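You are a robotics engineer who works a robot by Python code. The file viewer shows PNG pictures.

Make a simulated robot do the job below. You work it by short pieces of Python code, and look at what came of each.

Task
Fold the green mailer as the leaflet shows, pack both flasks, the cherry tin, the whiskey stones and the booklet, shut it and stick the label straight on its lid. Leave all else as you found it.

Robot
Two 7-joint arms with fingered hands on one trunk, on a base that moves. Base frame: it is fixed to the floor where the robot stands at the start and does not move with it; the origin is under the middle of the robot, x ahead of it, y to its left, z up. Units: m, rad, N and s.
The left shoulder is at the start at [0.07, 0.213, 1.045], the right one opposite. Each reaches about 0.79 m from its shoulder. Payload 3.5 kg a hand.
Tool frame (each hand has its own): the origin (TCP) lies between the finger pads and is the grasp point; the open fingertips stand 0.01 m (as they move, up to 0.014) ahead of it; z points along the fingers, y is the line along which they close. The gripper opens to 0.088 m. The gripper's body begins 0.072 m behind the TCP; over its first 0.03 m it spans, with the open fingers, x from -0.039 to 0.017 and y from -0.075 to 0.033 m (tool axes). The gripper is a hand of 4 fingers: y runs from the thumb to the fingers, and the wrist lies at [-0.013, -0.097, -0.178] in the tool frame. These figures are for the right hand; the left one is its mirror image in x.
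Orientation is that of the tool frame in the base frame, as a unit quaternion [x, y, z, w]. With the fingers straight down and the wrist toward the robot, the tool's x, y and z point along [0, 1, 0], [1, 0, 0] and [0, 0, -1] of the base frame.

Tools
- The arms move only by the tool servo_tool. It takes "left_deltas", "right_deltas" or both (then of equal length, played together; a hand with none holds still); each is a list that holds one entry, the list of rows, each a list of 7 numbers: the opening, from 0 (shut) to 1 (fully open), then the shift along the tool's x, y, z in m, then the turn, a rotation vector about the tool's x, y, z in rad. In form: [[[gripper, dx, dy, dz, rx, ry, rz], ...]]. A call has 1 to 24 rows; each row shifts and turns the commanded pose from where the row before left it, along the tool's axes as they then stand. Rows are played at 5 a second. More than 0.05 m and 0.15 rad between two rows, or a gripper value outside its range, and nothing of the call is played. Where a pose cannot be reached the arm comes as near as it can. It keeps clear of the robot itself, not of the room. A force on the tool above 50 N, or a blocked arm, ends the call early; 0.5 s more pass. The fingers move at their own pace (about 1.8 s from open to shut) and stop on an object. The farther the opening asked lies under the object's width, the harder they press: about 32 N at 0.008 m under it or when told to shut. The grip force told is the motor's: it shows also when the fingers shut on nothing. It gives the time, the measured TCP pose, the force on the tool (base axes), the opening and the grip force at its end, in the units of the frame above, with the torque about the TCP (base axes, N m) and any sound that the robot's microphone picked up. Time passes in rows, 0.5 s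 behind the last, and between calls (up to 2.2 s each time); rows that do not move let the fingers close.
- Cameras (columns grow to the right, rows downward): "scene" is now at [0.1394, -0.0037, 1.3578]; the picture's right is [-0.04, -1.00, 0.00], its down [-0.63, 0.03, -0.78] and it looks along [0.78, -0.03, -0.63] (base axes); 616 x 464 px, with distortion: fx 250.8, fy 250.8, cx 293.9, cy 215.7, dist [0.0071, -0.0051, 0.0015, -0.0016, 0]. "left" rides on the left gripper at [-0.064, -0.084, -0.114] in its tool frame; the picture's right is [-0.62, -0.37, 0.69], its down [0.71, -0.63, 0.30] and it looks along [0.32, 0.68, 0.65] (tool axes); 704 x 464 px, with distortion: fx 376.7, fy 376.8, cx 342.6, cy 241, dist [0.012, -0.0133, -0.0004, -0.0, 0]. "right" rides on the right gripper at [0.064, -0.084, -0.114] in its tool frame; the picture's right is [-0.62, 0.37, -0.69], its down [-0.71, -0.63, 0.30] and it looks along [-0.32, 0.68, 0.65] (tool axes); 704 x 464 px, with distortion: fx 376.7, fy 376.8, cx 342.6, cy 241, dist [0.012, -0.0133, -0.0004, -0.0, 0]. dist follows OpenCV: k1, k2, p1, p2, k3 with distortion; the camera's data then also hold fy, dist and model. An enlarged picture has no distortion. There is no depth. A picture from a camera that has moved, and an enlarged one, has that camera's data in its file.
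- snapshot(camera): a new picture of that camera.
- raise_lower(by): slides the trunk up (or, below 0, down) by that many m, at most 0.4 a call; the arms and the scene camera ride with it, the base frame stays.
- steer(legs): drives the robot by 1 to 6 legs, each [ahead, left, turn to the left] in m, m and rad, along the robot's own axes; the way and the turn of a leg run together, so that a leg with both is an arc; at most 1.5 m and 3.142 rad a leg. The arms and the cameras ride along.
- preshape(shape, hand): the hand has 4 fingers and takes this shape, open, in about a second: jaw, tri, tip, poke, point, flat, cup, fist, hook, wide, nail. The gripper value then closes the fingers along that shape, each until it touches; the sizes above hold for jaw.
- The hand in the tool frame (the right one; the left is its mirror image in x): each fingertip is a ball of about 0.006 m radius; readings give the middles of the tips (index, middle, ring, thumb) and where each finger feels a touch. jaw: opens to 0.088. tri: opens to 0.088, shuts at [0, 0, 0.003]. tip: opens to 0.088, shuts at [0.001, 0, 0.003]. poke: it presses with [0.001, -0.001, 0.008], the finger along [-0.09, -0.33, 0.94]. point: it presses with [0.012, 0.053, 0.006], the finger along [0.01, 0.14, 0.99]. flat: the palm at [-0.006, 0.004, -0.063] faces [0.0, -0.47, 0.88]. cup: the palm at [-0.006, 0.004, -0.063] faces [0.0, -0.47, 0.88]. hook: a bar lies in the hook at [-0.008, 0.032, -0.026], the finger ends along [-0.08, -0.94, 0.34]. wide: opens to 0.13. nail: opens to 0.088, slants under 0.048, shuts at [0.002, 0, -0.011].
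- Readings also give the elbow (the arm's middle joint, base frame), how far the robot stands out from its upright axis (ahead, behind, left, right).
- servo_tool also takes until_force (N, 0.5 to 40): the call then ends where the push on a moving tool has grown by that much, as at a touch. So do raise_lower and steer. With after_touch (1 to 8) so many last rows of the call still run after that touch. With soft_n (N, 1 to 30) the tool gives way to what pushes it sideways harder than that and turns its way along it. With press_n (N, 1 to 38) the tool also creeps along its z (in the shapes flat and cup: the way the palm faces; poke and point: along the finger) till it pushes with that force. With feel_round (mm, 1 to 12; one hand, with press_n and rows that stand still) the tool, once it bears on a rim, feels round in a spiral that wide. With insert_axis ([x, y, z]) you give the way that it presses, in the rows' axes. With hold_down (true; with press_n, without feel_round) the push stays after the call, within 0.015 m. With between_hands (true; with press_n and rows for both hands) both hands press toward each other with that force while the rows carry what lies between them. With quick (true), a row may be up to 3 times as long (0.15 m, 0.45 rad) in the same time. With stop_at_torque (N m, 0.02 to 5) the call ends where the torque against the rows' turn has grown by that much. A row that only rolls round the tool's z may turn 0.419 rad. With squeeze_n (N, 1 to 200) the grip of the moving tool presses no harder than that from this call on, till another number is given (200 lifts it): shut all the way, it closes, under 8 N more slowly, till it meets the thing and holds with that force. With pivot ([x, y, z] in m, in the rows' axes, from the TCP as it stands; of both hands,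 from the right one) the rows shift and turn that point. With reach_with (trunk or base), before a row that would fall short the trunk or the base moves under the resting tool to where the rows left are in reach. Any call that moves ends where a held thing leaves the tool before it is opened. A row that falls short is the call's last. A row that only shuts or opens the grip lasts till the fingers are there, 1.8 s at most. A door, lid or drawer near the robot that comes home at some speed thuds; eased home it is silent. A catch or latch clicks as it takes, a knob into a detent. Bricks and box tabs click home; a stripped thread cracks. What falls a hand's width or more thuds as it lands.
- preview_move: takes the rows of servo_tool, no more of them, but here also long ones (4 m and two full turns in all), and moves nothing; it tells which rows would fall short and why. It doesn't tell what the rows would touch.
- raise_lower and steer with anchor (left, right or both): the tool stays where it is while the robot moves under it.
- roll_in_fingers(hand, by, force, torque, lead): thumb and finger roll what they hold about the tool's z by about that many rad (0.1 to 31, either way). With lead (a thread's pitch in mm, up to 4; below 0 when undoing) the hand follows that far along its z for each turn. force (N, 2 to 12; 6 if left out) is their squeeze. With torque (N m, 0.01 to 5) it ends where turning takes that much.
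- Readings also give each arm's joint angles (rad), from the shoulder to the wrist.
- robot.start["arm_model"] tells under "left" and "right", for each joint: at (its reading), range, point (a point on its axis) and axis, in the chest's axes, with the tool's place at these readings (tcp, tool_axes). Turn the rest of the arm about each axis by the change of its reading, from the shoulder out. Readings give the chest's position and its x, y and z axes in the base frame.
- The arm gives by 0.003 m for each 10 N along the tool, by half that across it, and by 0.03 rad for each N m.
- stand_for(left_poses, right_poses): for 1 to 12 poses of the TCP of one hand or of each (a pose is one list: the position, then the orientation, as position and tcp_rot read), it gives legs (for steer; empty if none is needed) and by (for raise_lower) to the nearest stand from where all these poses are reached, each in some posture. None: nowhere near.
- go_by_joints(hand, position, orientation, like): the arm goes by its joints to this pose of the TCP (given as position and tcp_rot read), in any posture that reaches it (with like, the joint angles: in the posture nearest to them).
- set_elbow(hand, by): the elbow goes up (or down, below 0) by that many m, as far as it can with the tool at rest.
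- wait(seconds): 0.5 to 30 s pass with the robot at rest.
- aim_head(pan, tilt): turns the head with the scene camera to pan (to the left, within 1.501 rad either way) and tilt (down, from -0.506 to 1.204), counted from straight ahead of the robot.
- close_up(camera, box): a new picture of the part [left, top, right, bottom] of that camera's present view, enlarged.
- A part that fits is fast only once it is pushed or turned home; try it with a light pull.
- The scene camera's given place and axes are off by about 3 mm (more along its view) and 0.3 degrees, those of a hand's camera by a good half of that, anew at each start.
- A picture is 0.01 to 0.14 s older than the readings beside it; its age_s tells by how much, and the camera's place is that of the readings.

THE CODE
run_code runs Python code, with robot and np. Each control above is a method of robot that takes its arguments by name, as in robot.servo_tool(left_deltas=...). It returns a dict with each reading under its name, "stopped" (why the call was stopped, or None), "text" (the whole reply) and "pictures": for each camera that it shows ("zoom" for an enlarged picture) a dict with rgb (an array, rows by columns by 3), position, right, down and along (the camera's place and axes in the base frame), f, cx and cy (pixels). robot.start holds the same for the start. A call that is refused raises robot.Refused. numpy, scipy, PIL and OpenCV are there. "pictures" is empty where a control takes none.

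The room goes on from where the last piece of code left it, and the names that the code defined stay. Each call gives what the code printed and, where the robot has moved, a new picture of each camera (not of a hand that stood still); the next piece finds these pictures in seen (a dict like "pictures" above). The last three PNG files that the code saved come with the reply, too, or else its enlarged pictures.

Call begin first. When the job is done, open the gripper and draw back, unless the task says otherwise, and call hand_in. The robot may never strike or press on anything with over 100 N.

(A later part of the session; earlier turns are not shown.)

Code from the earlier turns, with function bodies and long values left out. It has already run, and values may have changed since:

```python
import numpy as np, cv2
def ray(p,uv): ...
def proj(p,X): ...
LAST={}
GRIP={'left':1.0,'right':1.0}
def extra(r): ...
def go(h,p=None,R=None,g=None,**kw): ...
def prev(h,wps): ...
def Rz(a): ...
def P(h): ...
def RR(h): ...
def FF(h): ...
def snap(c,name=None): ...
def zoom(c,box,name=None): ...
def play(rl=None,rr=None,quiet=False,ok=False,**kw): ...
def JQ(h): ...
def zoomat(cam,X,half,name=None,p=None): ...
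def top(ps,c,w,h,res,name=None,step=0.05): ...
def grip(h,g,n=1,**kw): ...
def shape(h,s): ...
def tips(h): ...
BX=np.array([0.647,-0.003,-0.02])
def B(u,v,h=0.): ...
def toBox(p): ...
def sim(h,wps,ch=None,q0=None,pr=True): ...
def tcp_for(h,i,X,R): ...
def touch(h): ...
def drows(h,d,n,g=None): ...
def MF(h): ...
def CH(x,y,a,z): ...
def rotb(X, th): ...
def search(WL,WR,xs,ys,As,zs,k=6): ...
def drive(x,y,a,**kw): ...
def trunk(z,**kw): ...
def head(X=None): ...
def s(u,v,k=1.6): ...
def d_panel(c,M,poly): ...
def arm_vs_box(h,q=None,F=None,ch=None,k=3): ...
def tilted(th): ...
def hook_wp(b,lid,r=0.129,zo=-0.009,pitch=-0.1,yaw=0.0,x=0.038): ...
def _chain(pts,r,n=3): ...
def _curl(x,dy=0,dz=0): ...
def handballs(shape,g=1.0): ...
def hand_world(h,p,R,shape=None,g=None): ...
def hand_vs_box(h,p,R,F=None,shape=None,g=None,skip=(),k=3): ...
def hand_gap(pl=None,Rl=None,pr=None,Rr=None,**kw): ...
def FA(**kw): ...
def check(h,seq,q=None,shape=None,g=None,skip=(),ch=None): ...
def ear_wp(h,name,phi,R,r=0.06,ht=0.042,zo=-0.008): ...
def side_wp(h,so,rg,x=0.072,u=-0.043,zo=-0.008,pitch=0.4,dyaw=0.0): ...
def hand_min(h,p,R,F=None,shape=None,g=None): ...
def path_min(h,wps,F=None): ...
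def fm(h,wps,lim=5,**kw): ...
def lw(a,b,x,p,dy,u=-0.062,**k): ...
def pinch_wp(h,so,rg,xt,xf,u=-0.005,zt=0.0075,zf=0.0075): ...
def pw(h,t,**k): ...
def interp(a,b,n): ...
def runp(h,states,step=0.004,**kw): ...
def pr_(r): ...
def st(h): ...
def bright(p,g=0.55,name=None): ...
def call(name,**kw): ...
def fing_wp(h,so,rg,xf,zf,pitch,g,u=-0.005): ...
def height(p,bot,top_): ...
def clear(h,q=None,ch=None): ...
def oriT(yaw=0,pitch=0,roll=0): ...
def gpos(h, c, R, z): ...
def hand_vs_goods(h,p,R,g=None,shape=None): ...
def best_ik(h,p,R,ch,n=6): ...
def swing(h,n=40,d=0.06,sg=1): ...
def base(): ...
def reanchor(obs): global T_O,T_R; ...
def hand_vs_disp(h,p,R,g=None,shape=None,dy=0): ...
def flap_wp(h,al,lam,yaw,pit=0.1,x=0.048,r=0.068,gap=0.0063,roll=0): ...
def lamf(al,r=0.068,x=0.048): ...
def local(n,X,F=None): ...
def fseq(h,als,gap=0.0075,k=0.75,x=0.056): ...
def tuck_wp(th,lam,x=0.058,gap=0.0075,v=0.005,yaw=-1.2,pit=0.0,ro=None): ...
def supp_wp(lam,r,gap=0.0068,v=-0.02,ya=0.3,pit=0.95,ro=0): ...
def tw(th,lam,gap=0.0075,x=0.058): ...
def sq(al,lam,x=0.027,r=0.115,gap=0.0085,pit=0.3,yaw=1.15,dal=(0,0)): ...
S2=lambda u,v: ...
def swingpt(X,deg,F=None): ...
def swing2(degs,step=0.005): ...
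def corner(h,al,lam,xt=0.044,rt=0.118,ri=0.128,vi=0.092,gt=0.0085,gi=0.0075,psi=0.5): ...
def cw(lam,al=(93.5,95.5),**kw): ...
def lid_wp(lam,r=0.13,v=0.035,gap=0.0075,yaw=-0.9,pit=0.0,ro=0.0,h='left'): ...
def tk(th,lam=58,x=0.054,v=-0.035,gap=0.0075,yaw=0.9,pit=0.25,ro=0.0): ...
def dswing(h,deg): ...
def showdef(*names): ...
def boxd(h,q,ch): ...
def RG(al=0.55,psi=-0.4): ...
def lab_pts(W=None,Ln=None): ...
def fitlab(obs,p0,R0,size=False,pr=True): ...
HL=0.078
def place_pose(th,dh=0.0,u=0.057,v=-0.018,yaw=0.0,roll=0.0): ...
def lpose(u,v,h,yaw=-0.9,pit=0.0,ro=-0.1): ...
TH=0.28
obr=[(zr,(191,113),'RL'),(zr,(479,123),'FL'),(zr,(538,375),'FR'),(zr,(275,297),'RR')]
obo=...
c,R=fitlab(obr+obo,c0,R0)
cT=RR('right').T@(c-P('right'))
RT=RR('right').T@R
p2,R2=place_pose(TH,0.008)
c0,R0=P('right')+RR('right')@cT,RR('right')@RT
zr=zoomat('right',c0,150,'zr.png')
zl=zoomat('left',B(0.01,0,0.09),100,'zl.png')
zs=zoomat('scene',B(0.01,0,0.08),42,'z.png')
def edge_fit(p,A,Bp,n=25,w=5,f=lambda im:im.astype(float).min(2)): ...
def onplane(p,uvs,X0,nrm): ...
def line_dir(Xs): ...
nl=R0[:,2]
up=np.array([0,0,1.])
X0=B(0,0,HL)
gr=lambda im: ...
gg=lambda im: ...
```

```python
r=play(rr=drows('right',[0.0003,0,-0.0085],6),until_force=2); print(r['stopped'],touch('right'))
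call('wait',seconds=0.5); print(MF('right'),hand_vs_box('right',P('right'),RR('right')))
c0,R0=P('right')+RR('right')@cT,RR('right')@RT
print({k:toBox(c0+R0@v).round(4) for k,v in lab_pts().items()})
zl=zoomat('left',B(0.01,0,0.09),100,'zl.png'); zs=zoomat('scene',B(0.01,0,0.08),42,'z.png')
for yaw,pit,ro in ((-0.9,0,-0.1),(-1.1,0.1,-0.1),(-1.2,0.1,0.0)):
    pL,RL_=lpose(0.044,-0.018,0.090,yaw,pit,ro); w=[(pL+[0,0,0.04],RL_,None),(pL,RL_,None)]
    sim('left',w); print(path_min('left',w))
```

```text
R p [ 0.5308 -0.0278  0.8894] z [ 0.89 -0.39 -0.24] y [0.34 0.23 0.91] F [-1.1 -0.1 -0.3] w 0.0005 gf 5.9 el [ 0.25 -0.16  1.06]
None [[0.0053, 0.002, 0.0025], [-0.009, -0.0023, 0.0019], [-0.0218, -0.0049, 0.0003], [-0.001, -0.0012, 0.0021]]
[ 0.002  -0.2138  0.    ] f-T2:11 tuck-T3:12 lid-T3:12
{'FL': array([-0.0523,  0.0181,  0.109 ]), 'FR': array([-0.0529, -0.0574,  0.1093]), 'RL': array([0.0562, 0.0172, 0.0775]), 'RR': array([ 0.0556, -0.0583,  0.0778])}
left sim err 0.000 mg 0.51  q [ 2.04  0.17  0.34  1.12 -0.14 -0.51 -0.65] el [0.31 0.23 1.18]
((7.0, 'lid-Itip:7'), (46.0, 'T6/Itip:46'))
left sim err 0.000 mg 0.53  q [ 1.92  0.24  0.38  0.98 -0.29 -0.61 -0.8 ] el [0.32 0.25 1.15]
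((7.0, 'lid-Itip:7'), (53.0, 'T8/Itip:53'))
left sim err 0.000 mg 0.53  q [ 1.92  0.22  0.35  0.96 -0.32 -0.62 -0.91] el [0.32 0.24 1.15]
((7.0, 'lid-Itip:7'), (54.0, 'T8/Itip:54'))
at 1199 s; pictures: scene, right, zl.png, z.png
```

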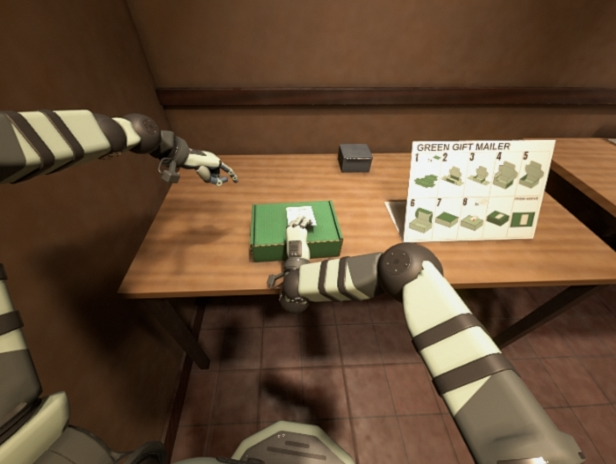

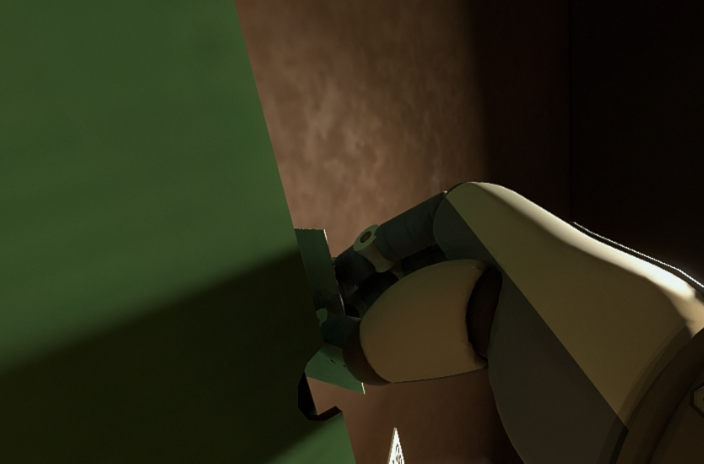

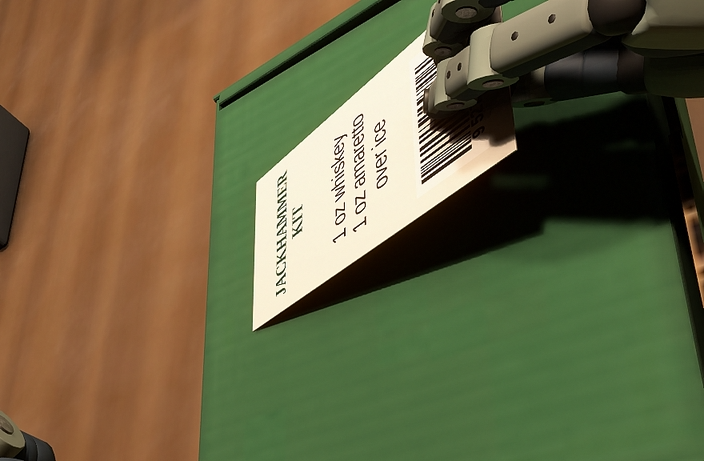

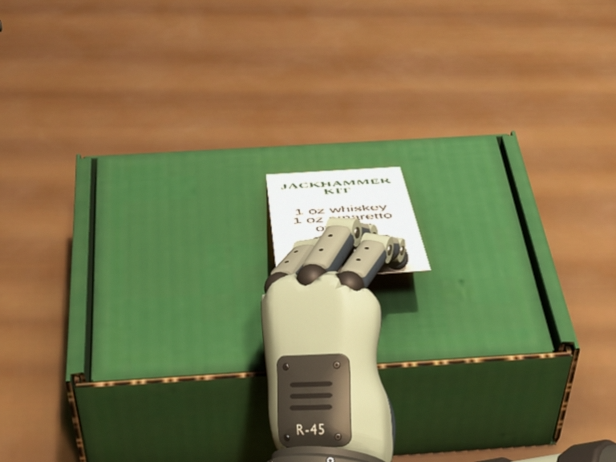

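```python
pL,RL_=lpose(0.043,-0.019,0.096,-1.2,0.1,0.0)
fm('left',[(pL+[0,0.02,0.045],RL_,None),(pL,RL_,None)],step=0.03)
call('wait',seconds=1); f0=MF('left').copy(); print(f0,toBox(tips('left')[0]))
for i in range(10):
    play(rl=drows('left',[0,0,-0.002 if i<3 else -0.0012],1),quiet=True); call('wait',seconds=0.5); f=MF('left')-f0
    print(toBox(tips('left')[0]).round(4),f.round(2),touch('left') is not None)
    if f[2]>1.5: break
print(touch('right'))
zs=zoomat('scene',B(0.01,0,0.08),42,'z.png')
```

```text
L p [0.6051 0.0236 0.8723] z [ 0.04 -0.1  -0.99] y [ 0.38 -0.92  0.1 ] F [ 0.1  0.3 -0.7] w 0.0806 gf 0.0 el [0.32 0.24 1.16]
   q [ 1.94  0.21  0.34  0.96 -0.33 -0.61 -0.89] 
   min lid-Itip:13 T8/Itip:54
[-0.0255  0.0255 -0.08  ] [ 0.0447 -0.0214  0.0952]
[ 0.0449 -0.0202  0.0936] [0.04 0.18 0.03] False
[ 0.0441 -0.0199  0.0925] [-0.27  0.16 -0.32] False
[ 0.044  -0.0215  0.0912] [-0.    0.16  0.2 ] False
[ 0.0449 -0.0203  0.0897] [ 0.1  -0.11  0.13] False
[ 0.0439 -0.0216  0.0877] [0.24 0.07 0.57] True
[ 0.0434 -0.0214  0.0871] [0.88 0.08 2.32] True
[[0.0059, 0.0025, 0.0035], [-0.008, -0.0017, 0.0021], [-0.0214, -0.0044, 0.0005], [-0.0009, -0.0011, 0.0019]]
at 1209 s; pictures: scene, left, z.png
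```

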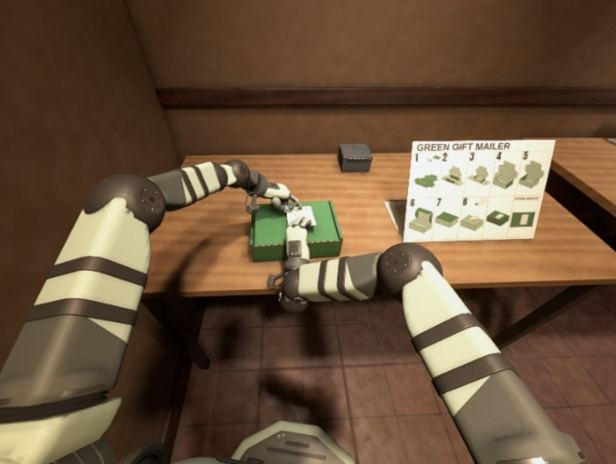

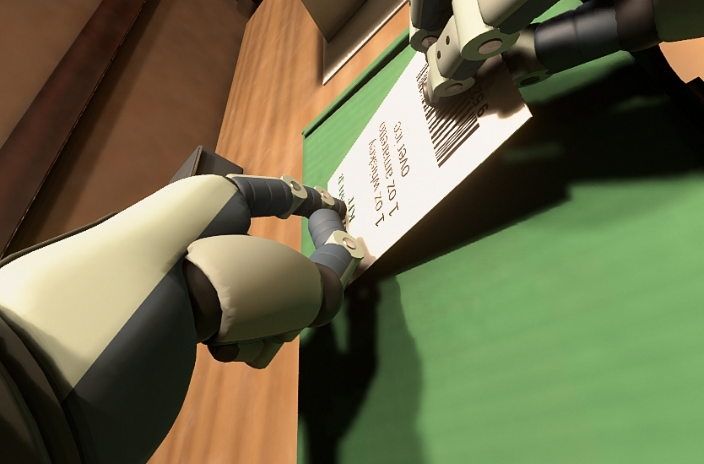

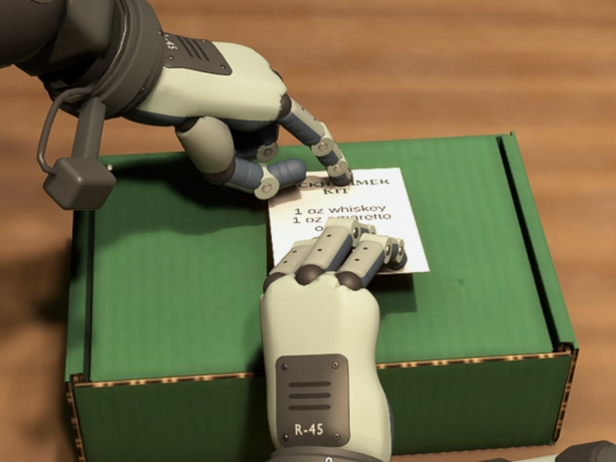

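```python
play(rl=[[GRIP['left'],0,0,0,0,0,0]]*4,press_n=2.5,hold_down=True); print(toBox(tips('left')[0]).round(4))
for g in (0.05,0.1,0.15):
    grip('right',g,3,quiet=True); print(g,LAST.get('right_opening'),touch('right'),toBox(tips('left')[0]).round(4))
call('wait',seconds=1); print(MF('left'),MF('right'),hand_vs_box('right',P('right'),RR('right')),[toBox(t).round(4) for t in tips('right')])
zs=zoomat('scene',B(0.01,0,0.08),42,'z.png'); zl=zoomat('left',B(-0.02,0,0.095),140,'zl.png')
```

```text
L p [0.6052 0.0241 0.8647] z [ 0.04 -0.1  -0.99] y [ 0.37 -0.92  0.1 ] F [0.  0.8 2.1] w 0.0807 gf 0.1 el [0.33 0.24 1.15]
[ 0.0432 -0.0214  0.0882]
0.05 None [None, None, None, [-0.001, -0.0018, 0.0028]] [ 0.0437 -0.023   0.0872]
0.1 None [None, None, None, [-0.0017, -0.0041, 0.0016]] [ 0.0441 -0.0223  0.0868]
0.15 None [None, None, None, [-0.0014, -0.0094, 0.0014]] [ 0.0432 -0.0223  0.086 ]
[-0.0195 -0.3099  2.74  ] [-0.1589  0.0294 -0.41  ] f-T3:6 lid-T3:7 tuck-T3:7 [array([-0.0308, -0.0126,  0.1129]), array([-0.0341, -0.0266,  0.1183]), array([-0.0411, -0.0362,  0.1243]), array([-0.0412, -0.0225,  0.0925])]
at 1215 s; pictures: scene, right, z.png, zl.png
```

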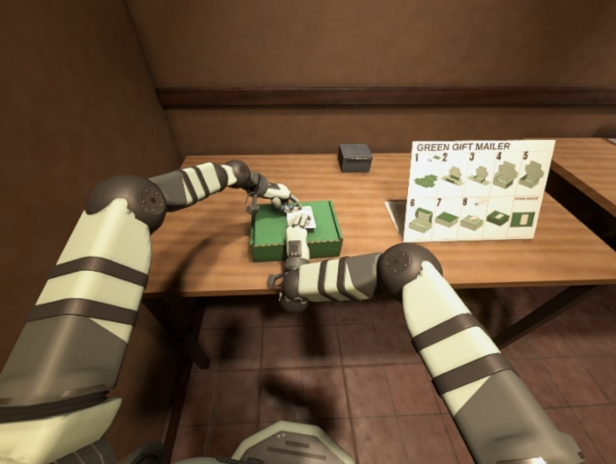

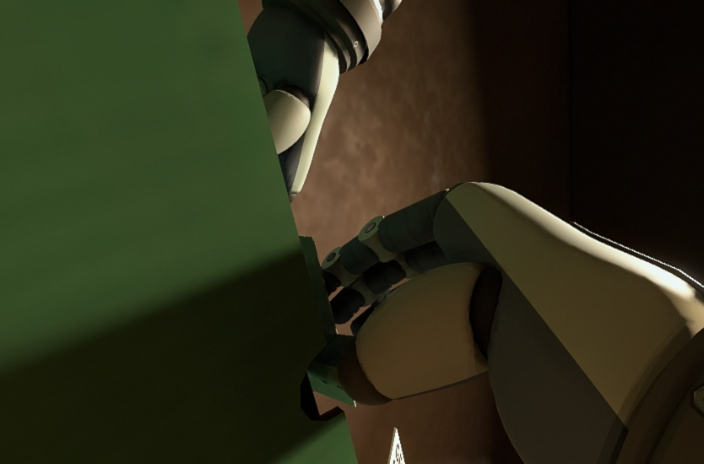

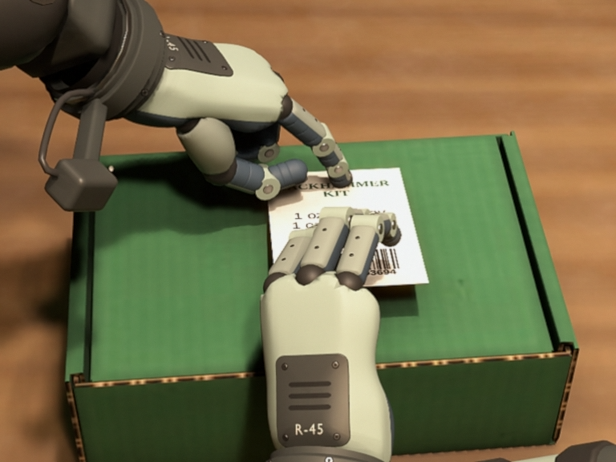

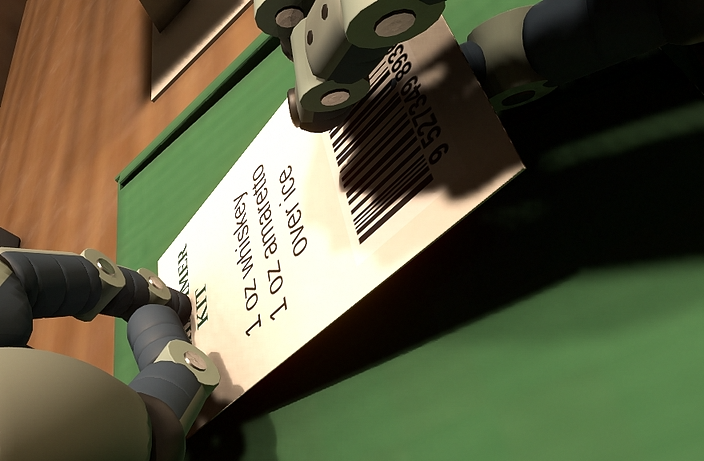

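```python
ux=Rz(BX[2])@np.array([1.,0,0])
r=play(rr=drows('right',-0.010*ux,6),until_force=3); print(touch('right'),toBox(tips('right')[3]).round(4),toBox(tips('left')[0]).round(4))
zs=zoomat('scene',B(0.01,0,0.08),42,'a.png')
r=play(rr=drows('right',-0.014*ux,10),until_force=3); print(touch('right'),toBox(tips('right')[3]).round(4),toBox(tips('left')[0]).round(4))
call('wait',seconds=1.5); print(MF('left'),MF('right'),toBox(tips('left')[0]).round(4))
zs=zoomat('scene',B(0.01,0,0.08),42,'z.png'); zl=zoomat('left',B(-0.02,0,0.085),140,'zl.png')
```

```text
R p [ 0.5197 -0.0272  0.8885] z [ 0.89 -0.39 -0.24] y [0.35 0.23 0.91] F [-0.1 -0.2 -0.2] w 0.0134 gf 0.1 el [ 0.25 -0.16  1.06]
[None, None, None, [-0.002, -0.0084, 0.0018]] [-0.0524 -0.0227  0.0935] [ 0.0426 -0.0229  0.0864]
R p [ 0.5066 -0.027   0.8888] z [ 0.89 -0.39 -0.24] y [0.35 0.23 0.91] F [-0.7 -1.1 -0.2] w 0.0133 gf 0.2 el [ 0.25 -0.17  1.06]
None [-0.0655 -0.0223  0.0938] [ 0.042  -0.0224  0.0844]
[-0.1922 -0.0589  1.42  ] [ 0.2883 -0.0137  0.    ] [ 0.0454 -0.0233  0.0828]
at 1221 s; pictures: scene, right, left, a.png, z.png, zl.png
```

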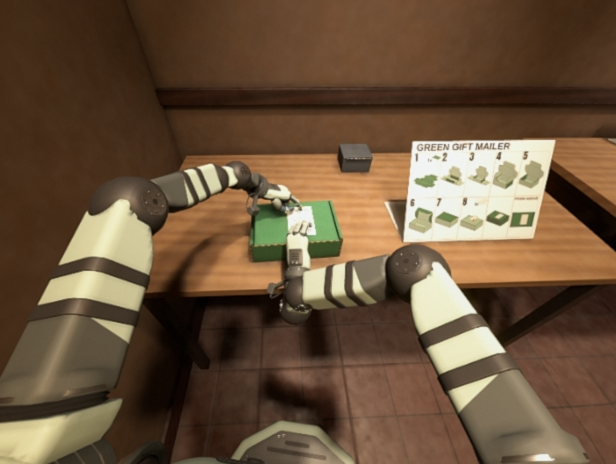

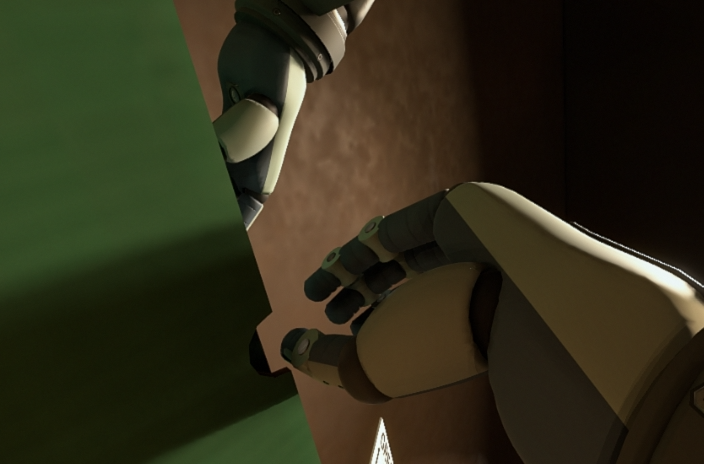

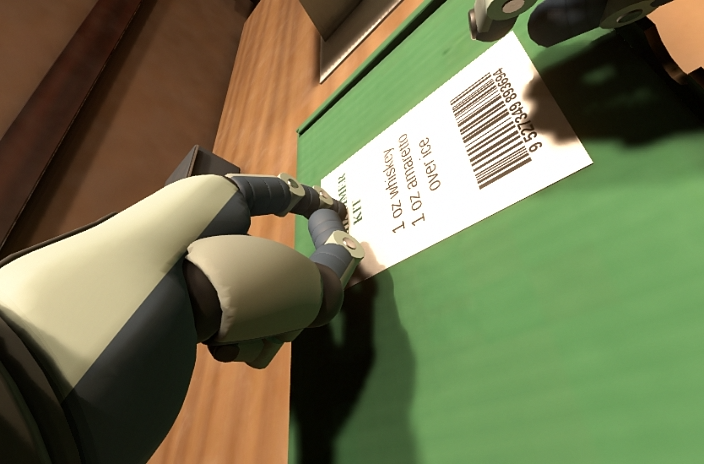

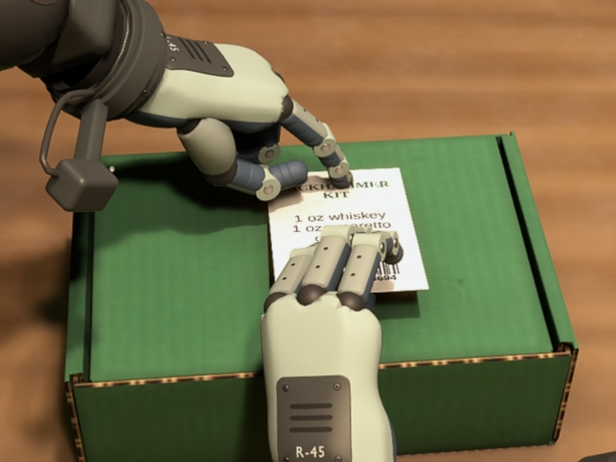

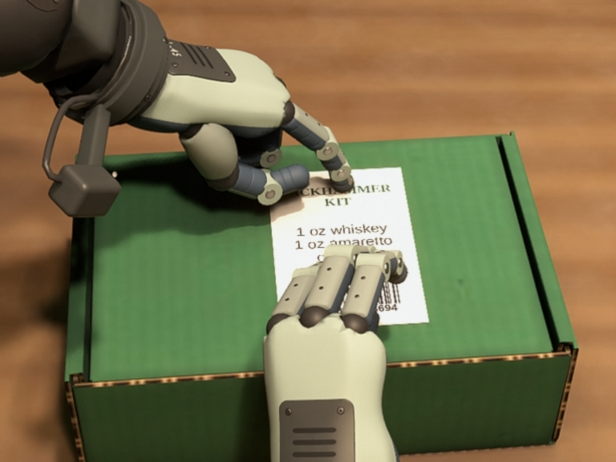

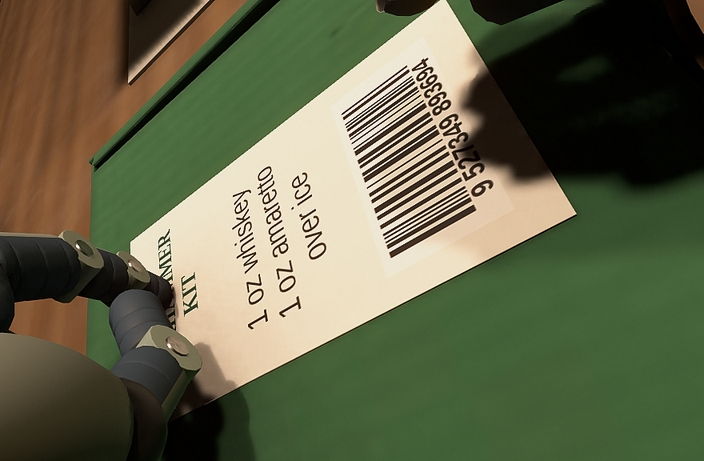

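```python
R_=RR('right')
wr=[(P('right')+[-0.012,0,0.02],None,None),(P('right')+[-0.02,-0.03,0.10],None,None),(np.array([0.50,-0.22,1.0]),RG(0.55,-0.3),None)]
sim('right',wr); print(prev('right',wr)); print(path_min('right',wr))
fm('right',wr,step=0.025)
zs=zoomat('scene',B(0.01,0,0.08),42,'z.png')
```

```text
right sim err 0.000 mg 0.05 table 0.038 q [ 2.19  0.35  0.68  2.04  0.81  1.42 -0.12] el [ 0.18 -0.31  1.23]
every row is in reach
right fingertips at the last pose, as now bent (base frame): [[0.818, -0.491, 1.007], [0.811, -0.504, 1.01], [0.804, -0.514, 1.014], [0.803, -0.492, 0.987]]
((18.0, 'f-T6:18'), (77.0, 'C/I0:77'))
R p [ 0.5019 -0.2193  0.9985] z [ 0.82 -0.29 -0.5 ] y [ 0.52 -0.    0.85] F [-0.1  0.4 -0.1] w 0.0134 gf 0.0 el [ 0.18 -0.31  1.22]
   q [ 2.18  0.37  0.7   2.04  0.78  1.43 -0.16] 
   min f-T6:18 C/I0:77
at 1225 s; pictures: scene, right, left, z.png
```

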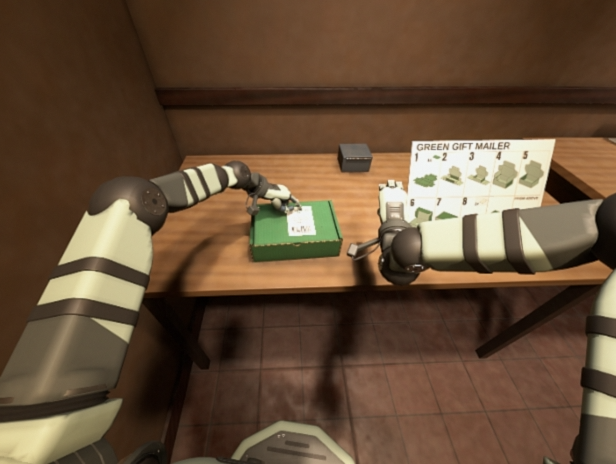

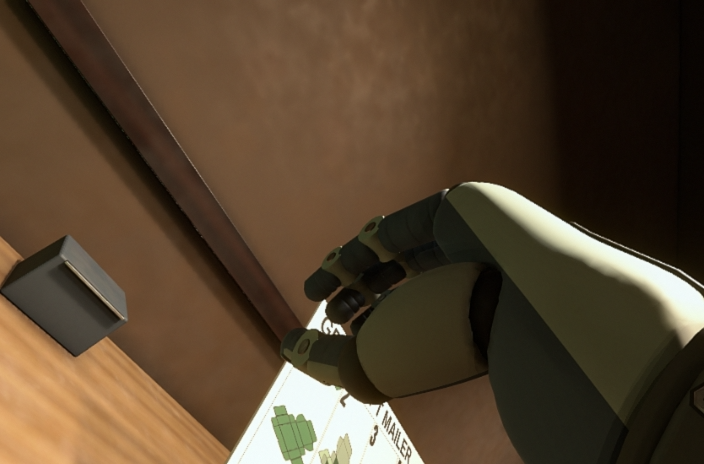

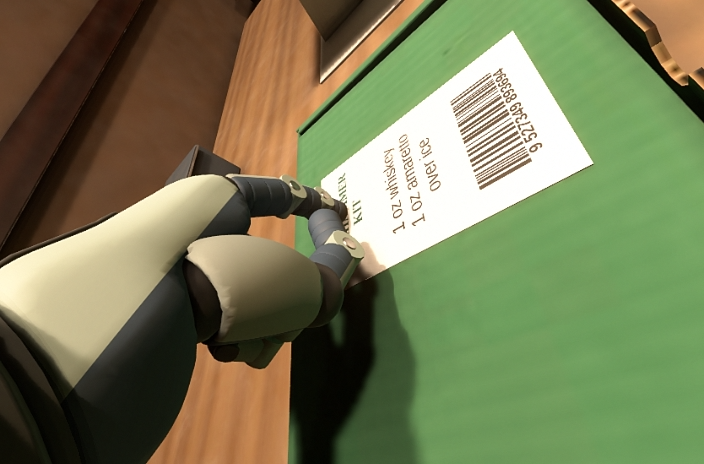

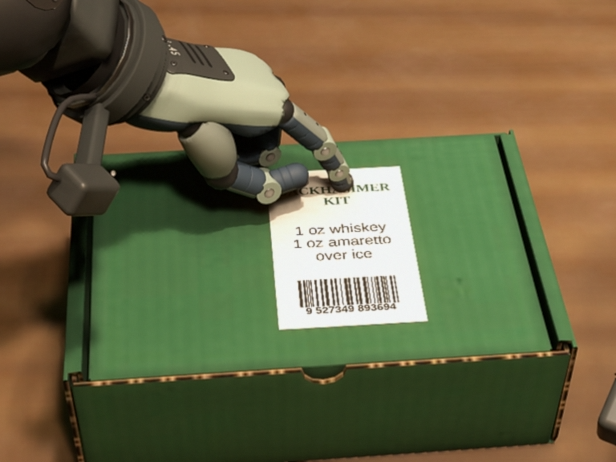

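```python
X0=B(0,0,0.077)
print('label front',line_dir(onplane(zs,edge_fit(zs,(279,329),(427,321)),X0,up)))
print('label right',line_dir(onplane(zs,edge_fit(zs,(401,166),(427,321)),X0,up)))
print('label left ',line_dir(onplane(zs,edge_fit(zs,(271,225),(279,329)),X0,up)))
print('lid rear   ',line_dir(onplane(zs,edge_fit(zs,(345,143),(496,135),f=gr),X0,up)))
print('lid left   ',line_dir(onplane(zs,edge_fit(zs,(93,225),(89,375),w=3,f=gg),X0,up)))
print('lid right  ',line_dir(onplane(zs,edge_fit(zs,(497,136),(553,345),w=3,f=gg),X0,up)))
top(zs,X0,0.30,0.22,0.0004,'a.png',step=0)
```

```text
label front (array([-0.0569, -0.0176]), np.float64(-0.57), 0.18)
label right (array([-0.0022, -0.0557]), np.float64(-0.61), 0.04)
label left  (array([-0.0205,  0.0196]), np.float64(-0.46), 0.1)
lid rear    (array([ 0.0817, -0.0718]), np.float64(-0.33), 0.16)
lid left    (array([-0.028 ,  0.1137]), np.float64(0.29), 0.15)
lid right   (array([-0.0046, -0.1142]), np.float64(-0.92), 0.46)
at 1225 s; pictures: a.png
```

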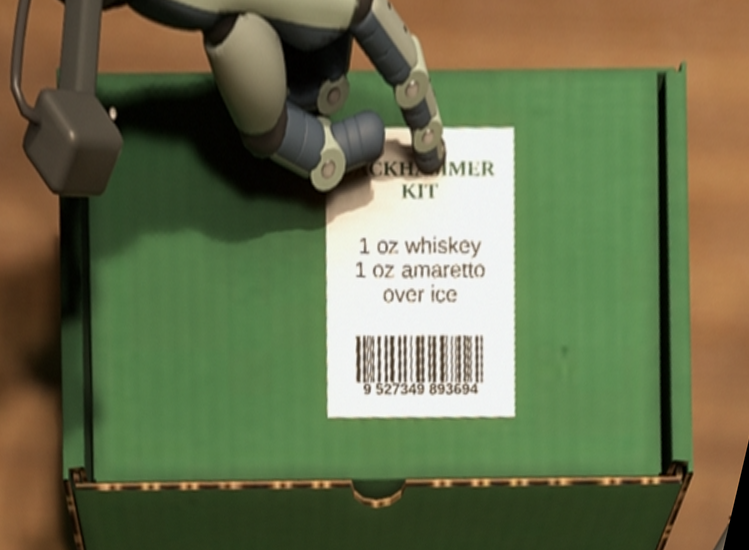

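```python
def dab(u,v,F=7,n=10,first=False):
    if not first:
        pL,RL_=lpose(u,v,0.094,-1.2,0.1,0.0)
        go('left',pL,RL_,step=0.02,quiet=True,until_force=3)
        pL,RL_=lpose(u,v,0.0855,-1.2,0.1,0.0)
        go('left',pL,RL_,step=0.005,quiet=True,until_force=3)
    r=play(rl=[[GRIP['left'],0,0,0,0,0,0]]*n,press_n=F,quiet=True)
    t=toBox(tips('left')[0]); print((u,v),t.round(4),FF('left').round(1),touch('left') is not None and [x is not None for x in touch('left')],extra(r))
    play(rl=drows('left',[0,0,0.013],3),quiet=True)
dab(0,0,first=True)
dab(0.0,-0.018)
zs=zoomat('scene',B(0.01,0,0.08),42,'z.png')
```

```text
(0, 0) [ 0.0436 -0.024   0.0812] [-1.3  2.5  6.2] [True, False, False, False] []
(0.0, -0.018) [ 0.0013 -0.0217  0.081 ] [-1.   1.7  7.1] [True, False, False, False] []
at 1235 s; pictures: scene, left, z.png
```

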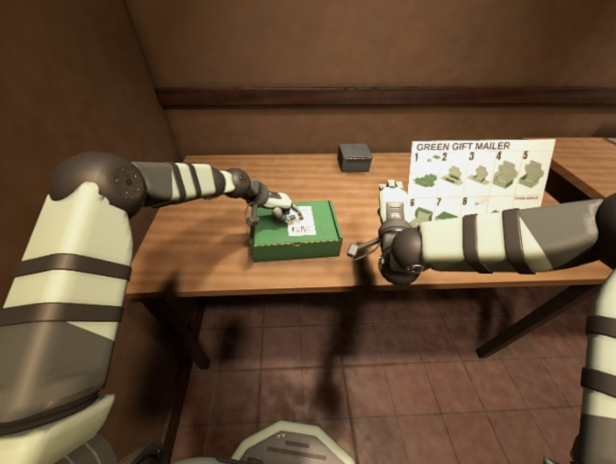

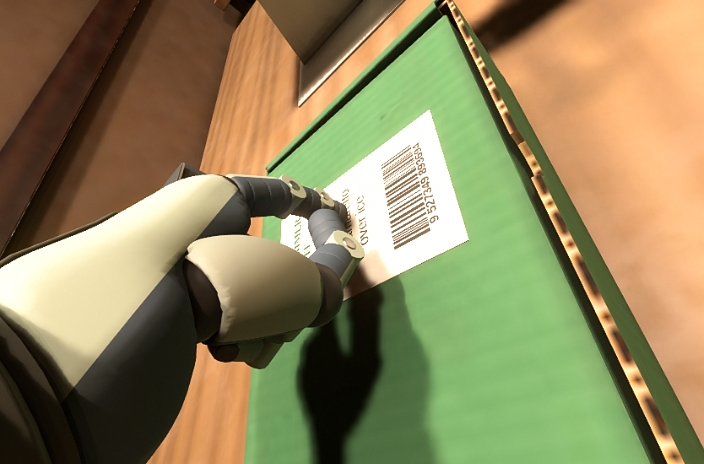

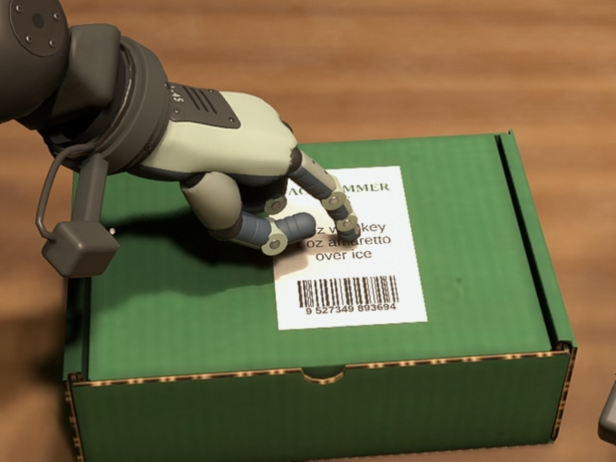

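```python
for u,v in ((-0.045,-0.015),(-0.045,-0.042),(0.0,-0.042),(0.045,-0.042),(0.045,0.012),(0.0,0.012),(-0.045,0.012),(-0.022,-0.015),(0.022,-0.015)):
    dab(u,v,n=9)
zs=zoomat('scene',B(0.01,0,0.08),42,'z.png')
```

```text
(-0.045, -0.015) [-0.0426 -0.0181  0.0794] [0.4 2.8 5.6] [True, False, False, False] []
(-0.045, -0.042) [-0.0439 -0.0473  0.0782] [-0.8  1.9  5.9] [True, False, False, False] []
(0.0, -0.042) [ 0.002  -0.0447  0.0807] [-0.4  2.1  6.1] [True, False, False, False] []
(0.045, -0.042) [ 0.0471 -0.0441  0.0817] [-1.4  2.3  7.3] [True, False, False, False] []
(0.045, 0.012) [0.0463 0.0093 0.0827] [-0.8  2.6  6. ] [True, False, False, False] []
(0.0, 0.012) [0.0023 0.0086 0.0812] [-0.1  2.9  7.3] [True, False, False, False] []
(-0.045, 0.012) [-0.0433  0.0071  0.0801] [-0.8  0.5  6.1] [True, False, False, False] []
(-0.022, -0.015) [-0.0213 -0.0181  0.08  ] [-0.4  2.6  7.4] [True, False, False, False] []
(0.022, -0.015) [ 0.0247 -0.02    0.0804] [0.5 1.8 4.9] [True, False, False, False] []
at 1291 s; pictures: scene, left, z.png
```

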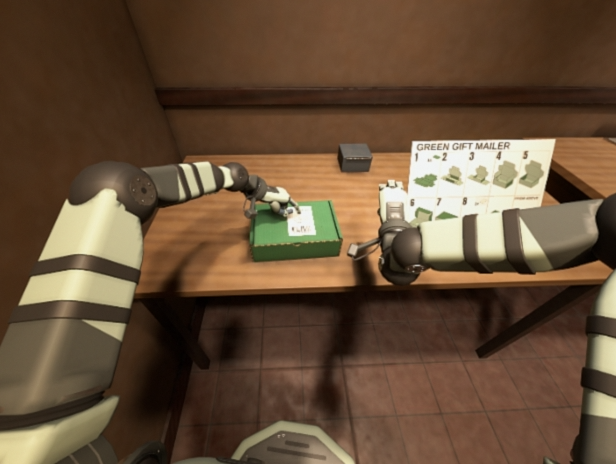

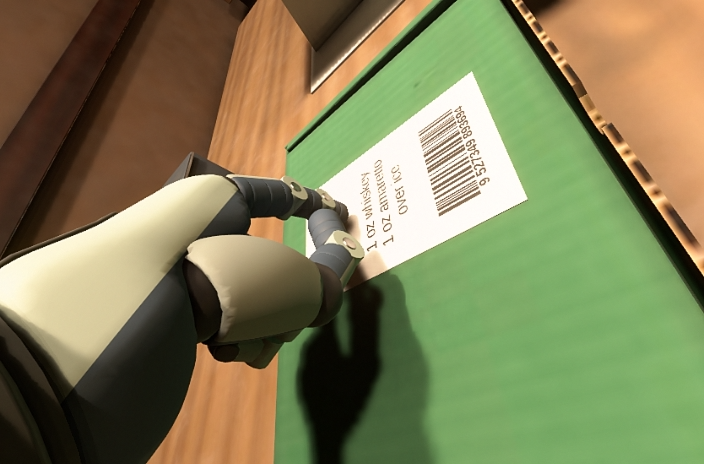

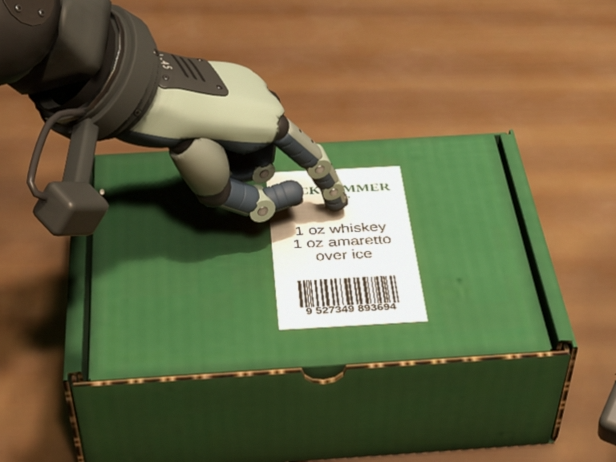

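```python
def labmeas():
    zs=zoomat('scene',B(0.01,0,0.08),42,'z.png')
    print('label front',line_dir(onplane(zs,edge_fit(zs,(340,326),(427,321),w=9),X0,up)),'right',line_dir(onplane(zs,edge_fit(zs,(401,166),(427,321),w=9),X0,up)),'lid rear',line_dir(onplane(zs,edge_fit(zs,(410,139),(496,135),f=gr),X0,up)))
    return zs
labmeas()
pL,RL_=lpose(0.022,-0.015,0.0845,-1.2,0.1,0.0); go('left',pL,RL_,step=0.004,quiet=True,until_force=3)
play(rl=[[GRIP['left'],0,0,0,0,0,0]]*5,press_n=3.5,quiet=True); print(toBox(tips('left')[0]).round(4),FF('left'))
play(rl=drows('left',-0.008*ux,6),press_n=3.5); print(toBox(tips('left')[0]).round(4))
zs=labmeas()
```

```text
label front (array([-0.0571, -0.0329]), np.float64(-0.5), 0.17) right (array([-0.0022, -0.0558]), np.float64(-0.62), 0.03) lid rear (array([ 0.0817, -0.0906]), np.float64(-0.42), 0.1)
[ 0.0245 -0.0156  0.0824] [0.7843 0.667  2.2   ]
L p [0.5777 0.0286 0.8582] z [ 0.04 -0.1  -0.99] y [ 0.38 -0.92  0.1 ] F [0.9 1.6 3.7] w 0.0 gf 0.1 el [0.31 0.24 1.18]
[ 0.0165 -0.0179  0.0807]
label front (array([-0.0572, -0.0329]), np.float64(-0.43), 0.18) right (array([-0.0023, -0.0558]), np.float64(-0.62), 0.04) lid rear (array([ 0.0816, -0.0906]), np.float64(-0.34), 0.12)
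at 1294 s; pictures: scene, left, z.png
```

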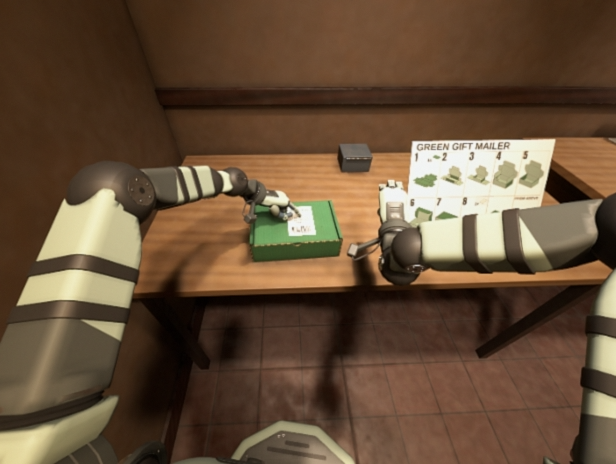

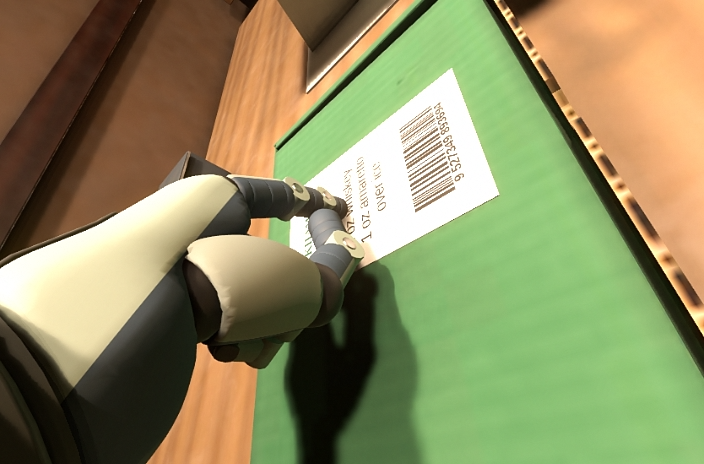

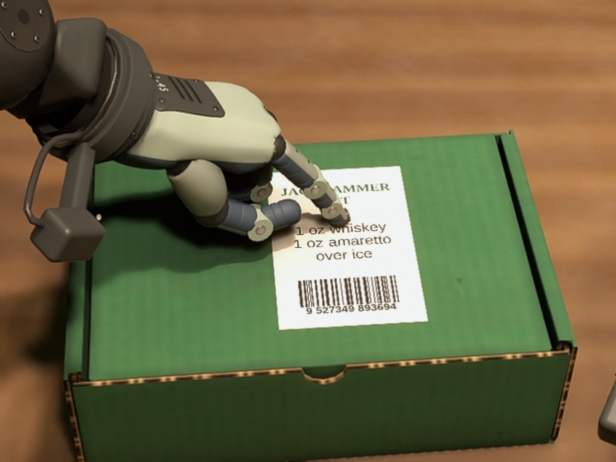

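```python
for u,v in ((-0.049,-0.018),(-0.049,-0.048),(0.049,-0.048),(0.049,0.011),(-0.049,0.011),(-0.049,-0.003),(0.049,-0.003),(0.049,-0.033),(-0.049,-0.033)):
    t=tips('left')[0]; d=B(u,v,0)-t; d[2]=(u-toBox(t)[0])*0.03
    n=max(3,int(np.linalg.norm(d)/0.006)+1)
    r=play(rl=drows('left',d,n),press_n=5,quiet=True); print(toBox(tips('left')[0]).round(4),FF('left').round(1),extra(r))
play(rl=drows('left',[0,0,0.02],4),quiet=True)
zs=labmeas()
```

```text
[-0.0474 -0.0163  0.0799] [2.3 0.2 6.7] []
[-0.0531 -0.0434  0.0794] [0.1 0.2 2.8] []
[ 0.0519 -0.0526  0.0819] [-2.4  0.7  4.7] []
[0.0477 0.006  0.0825] [ 0.2 -4.5  9.5] []
[-0.0445  0.0142  0.0804] [2.  0.4 4.9] []
[-0.0534  0.003   0.0786] [0.3 2.  5.5] []
[ 0.0502 -0.0074  0.0826] [-1.5  0.1  4.6] []
[ 0.0496 -0.0317  0.0812] [-0.   2.   3.1] []
[-0.0493 -0.0345  0.0803] [2.5 0.1 6.2] []
label front (array([-0.0556, -0.0332]), np.float64(-4.96), 2.49) right (array([ 0.0018, -0.0559]), np.float64(-0.66), 0.14) lid rear (array([ 0.0817, -0.0907]), np.float64(-0.36), 0.16)
at 1321 s; pictures: scene, left, z.png
```

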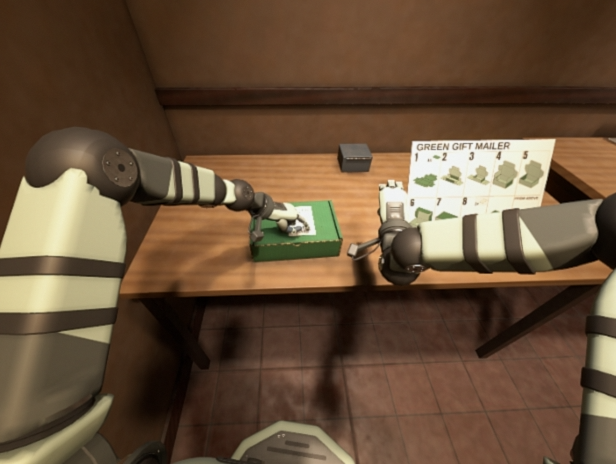

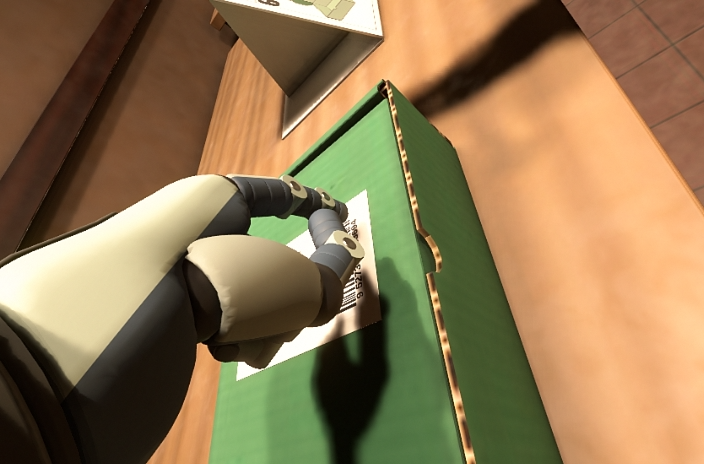

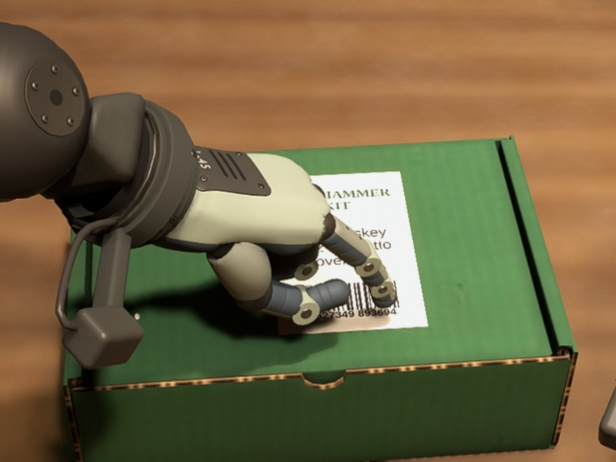

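```python
wl=[(P('left')+[0,0.02,0.05],None,None),(np.array([0.48,0.18,1.0]),oriT(-0.9,0.05,0.0),None)]
sim('left',wl); fm('left',wl)
shape('left','jaw'); grip('left',1.0,4,quiet=True); grip('right',1.0,6,squeeze_n=200,quiet=True)
call('wait',seconds=20)
zs=zoomat('scene',B(0.0,0,0.06),48,'z.png')
X0=B(0,0,0.077); top(zs,X0,0.30,0.22,0.0004,'a.png',step=0)
zl=zoomat('left',B(0,0,0.06),150,'zl.png')
print(clear('left'),clear('right'))
```

```text
left sim err 0.000 mg 0.18  q [ 2.79  0.36 -0.13  1.86 -0.33 -0.46 -0.81] el [0.18 0.32 1.33]
L p [0.4817 0.1807 1.0015] z [ 0.02 -0.04 -1.  ] y [ 0.62 -0.78  0.05] F [-0.1 -0.3 -0.3] w 0.0803 gf 0.0 el [0.18 0.32 1.33]
   q [ 2.79  0.35 -0.14  1.84 -0.34 -0.47 -0.8 ] 
   min lid-Itip:20 I1/C:153
{'wall': np.float64(0.11905588559506752), 'leaf': np.float64(0.5088556667538471), 'table': np.float64(0.255390168112708), 'disp': np.float64(0.5713791332754553), 'back': np.float64(0.5640714912603256)} {'wall': np.float64(0.6073242154196776), 'leaf': np.float64(0.2093375387038036), 'table': np.float64(0.17732544276513337), 'disp': np.float64(0.46109418746273534), 'back': np.float64(0.6026901327752272)}
at 1349 s; pictures: scene, right, left, z.png, a.png, zl.png
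```

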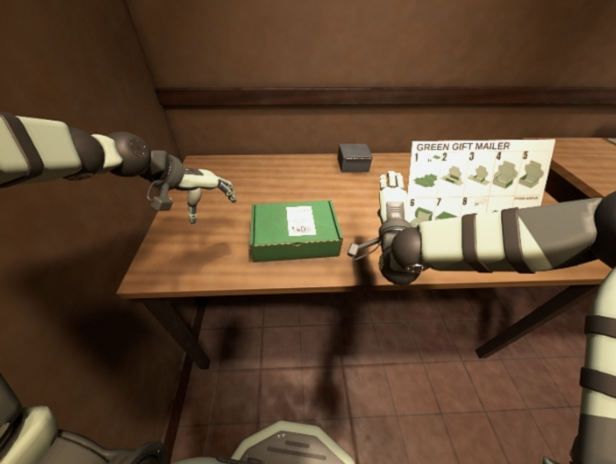

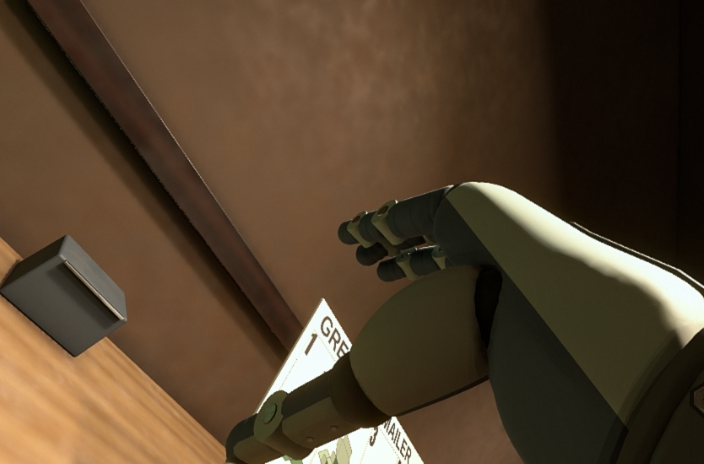

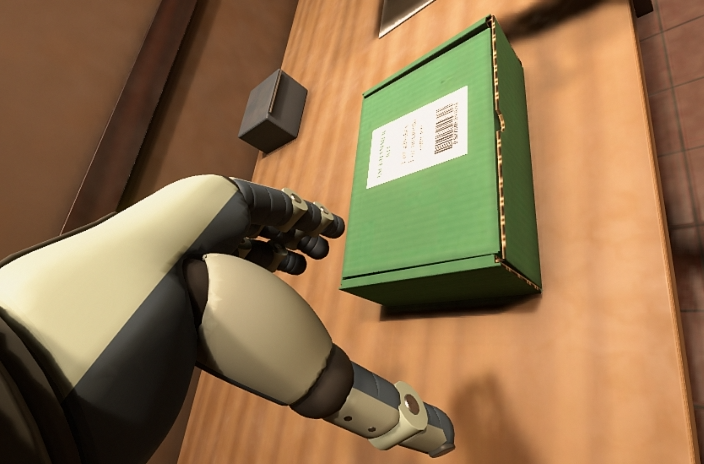

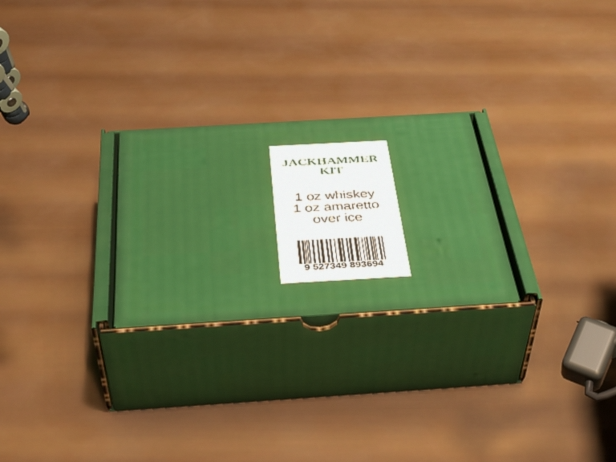

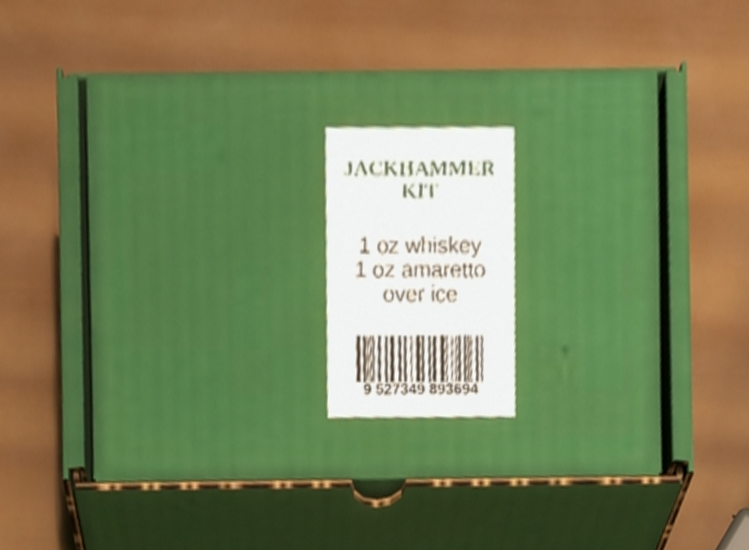

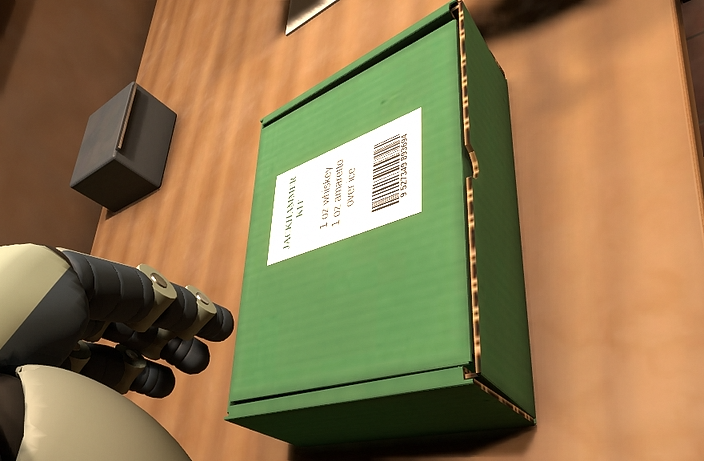

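```python
for n,A_,B_ in (('front',(281,283),(412,276)),('rear',(269,146),(386,141)),('left',(269,146),(281,283)),('right',(386,141),(412,276))):
    print('label',n,line_dir(onplane(zs,edge_fit(zs,A_,B_,w=4),X0,up)))
print('lid rear',line_dir(onplane(zs,edge_fit(zs,(122,131),(469,114),f=gr),X0,up)))
b=base(); drive(b[0]-0.14,b[1]-0.01,b[2])
head([0.65,-0.15,0.8]); print(clear('left'),clear('right'),P('left'),P('right'))
ps=snap('scene'); zoomat('scene',[0.7,-0.2,0.82],100,'z.png',ps); print(FF('left'),FF('right'))
```

```text
label front (array([-0.0569, -0.0181]), np.float64(-0.57), 0.26)
label rear (array([ 0.059 , -0.0188]), np.float64(-0.7), 0.26)
label left (array([-0.0011,  0.0194]), np.float64(-0.41), 0.17)
label right (array([-0.0025, -0.0559]), np.float64(-0.63), 0.12)
lid rear (array([ 0.0821, -0.0003]), np.float64(-0.29), 0.2)
base [-0.2125  0.036  -0.1914] None []
{'wall': np.float64(0.13135305556165866), 'leaf': np.float64(0.5508055015400811), 'table': np.float64(0.2567932908100836), 'disp': np.float64(0.6686917772980008), 'back': np.float64(0.7027935313670067)} {'wall': np.float64(0.6198237569891477), 'leaf': np.float64(0.31397187696330453), 'table': np.float64(0.2267896043858495), 'disp': np.float64(0.5919094518078271), 'back': np.float64(0.7422281558685149)} [0.3394 0.171  1.0022] [ 0.3612 -0.23    0.9997]
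[0.0194 0.9218 0.1   ] [0.3529 0.2746 0.    ]
at 1354 s; pictures: scene, right, left, z.png
```

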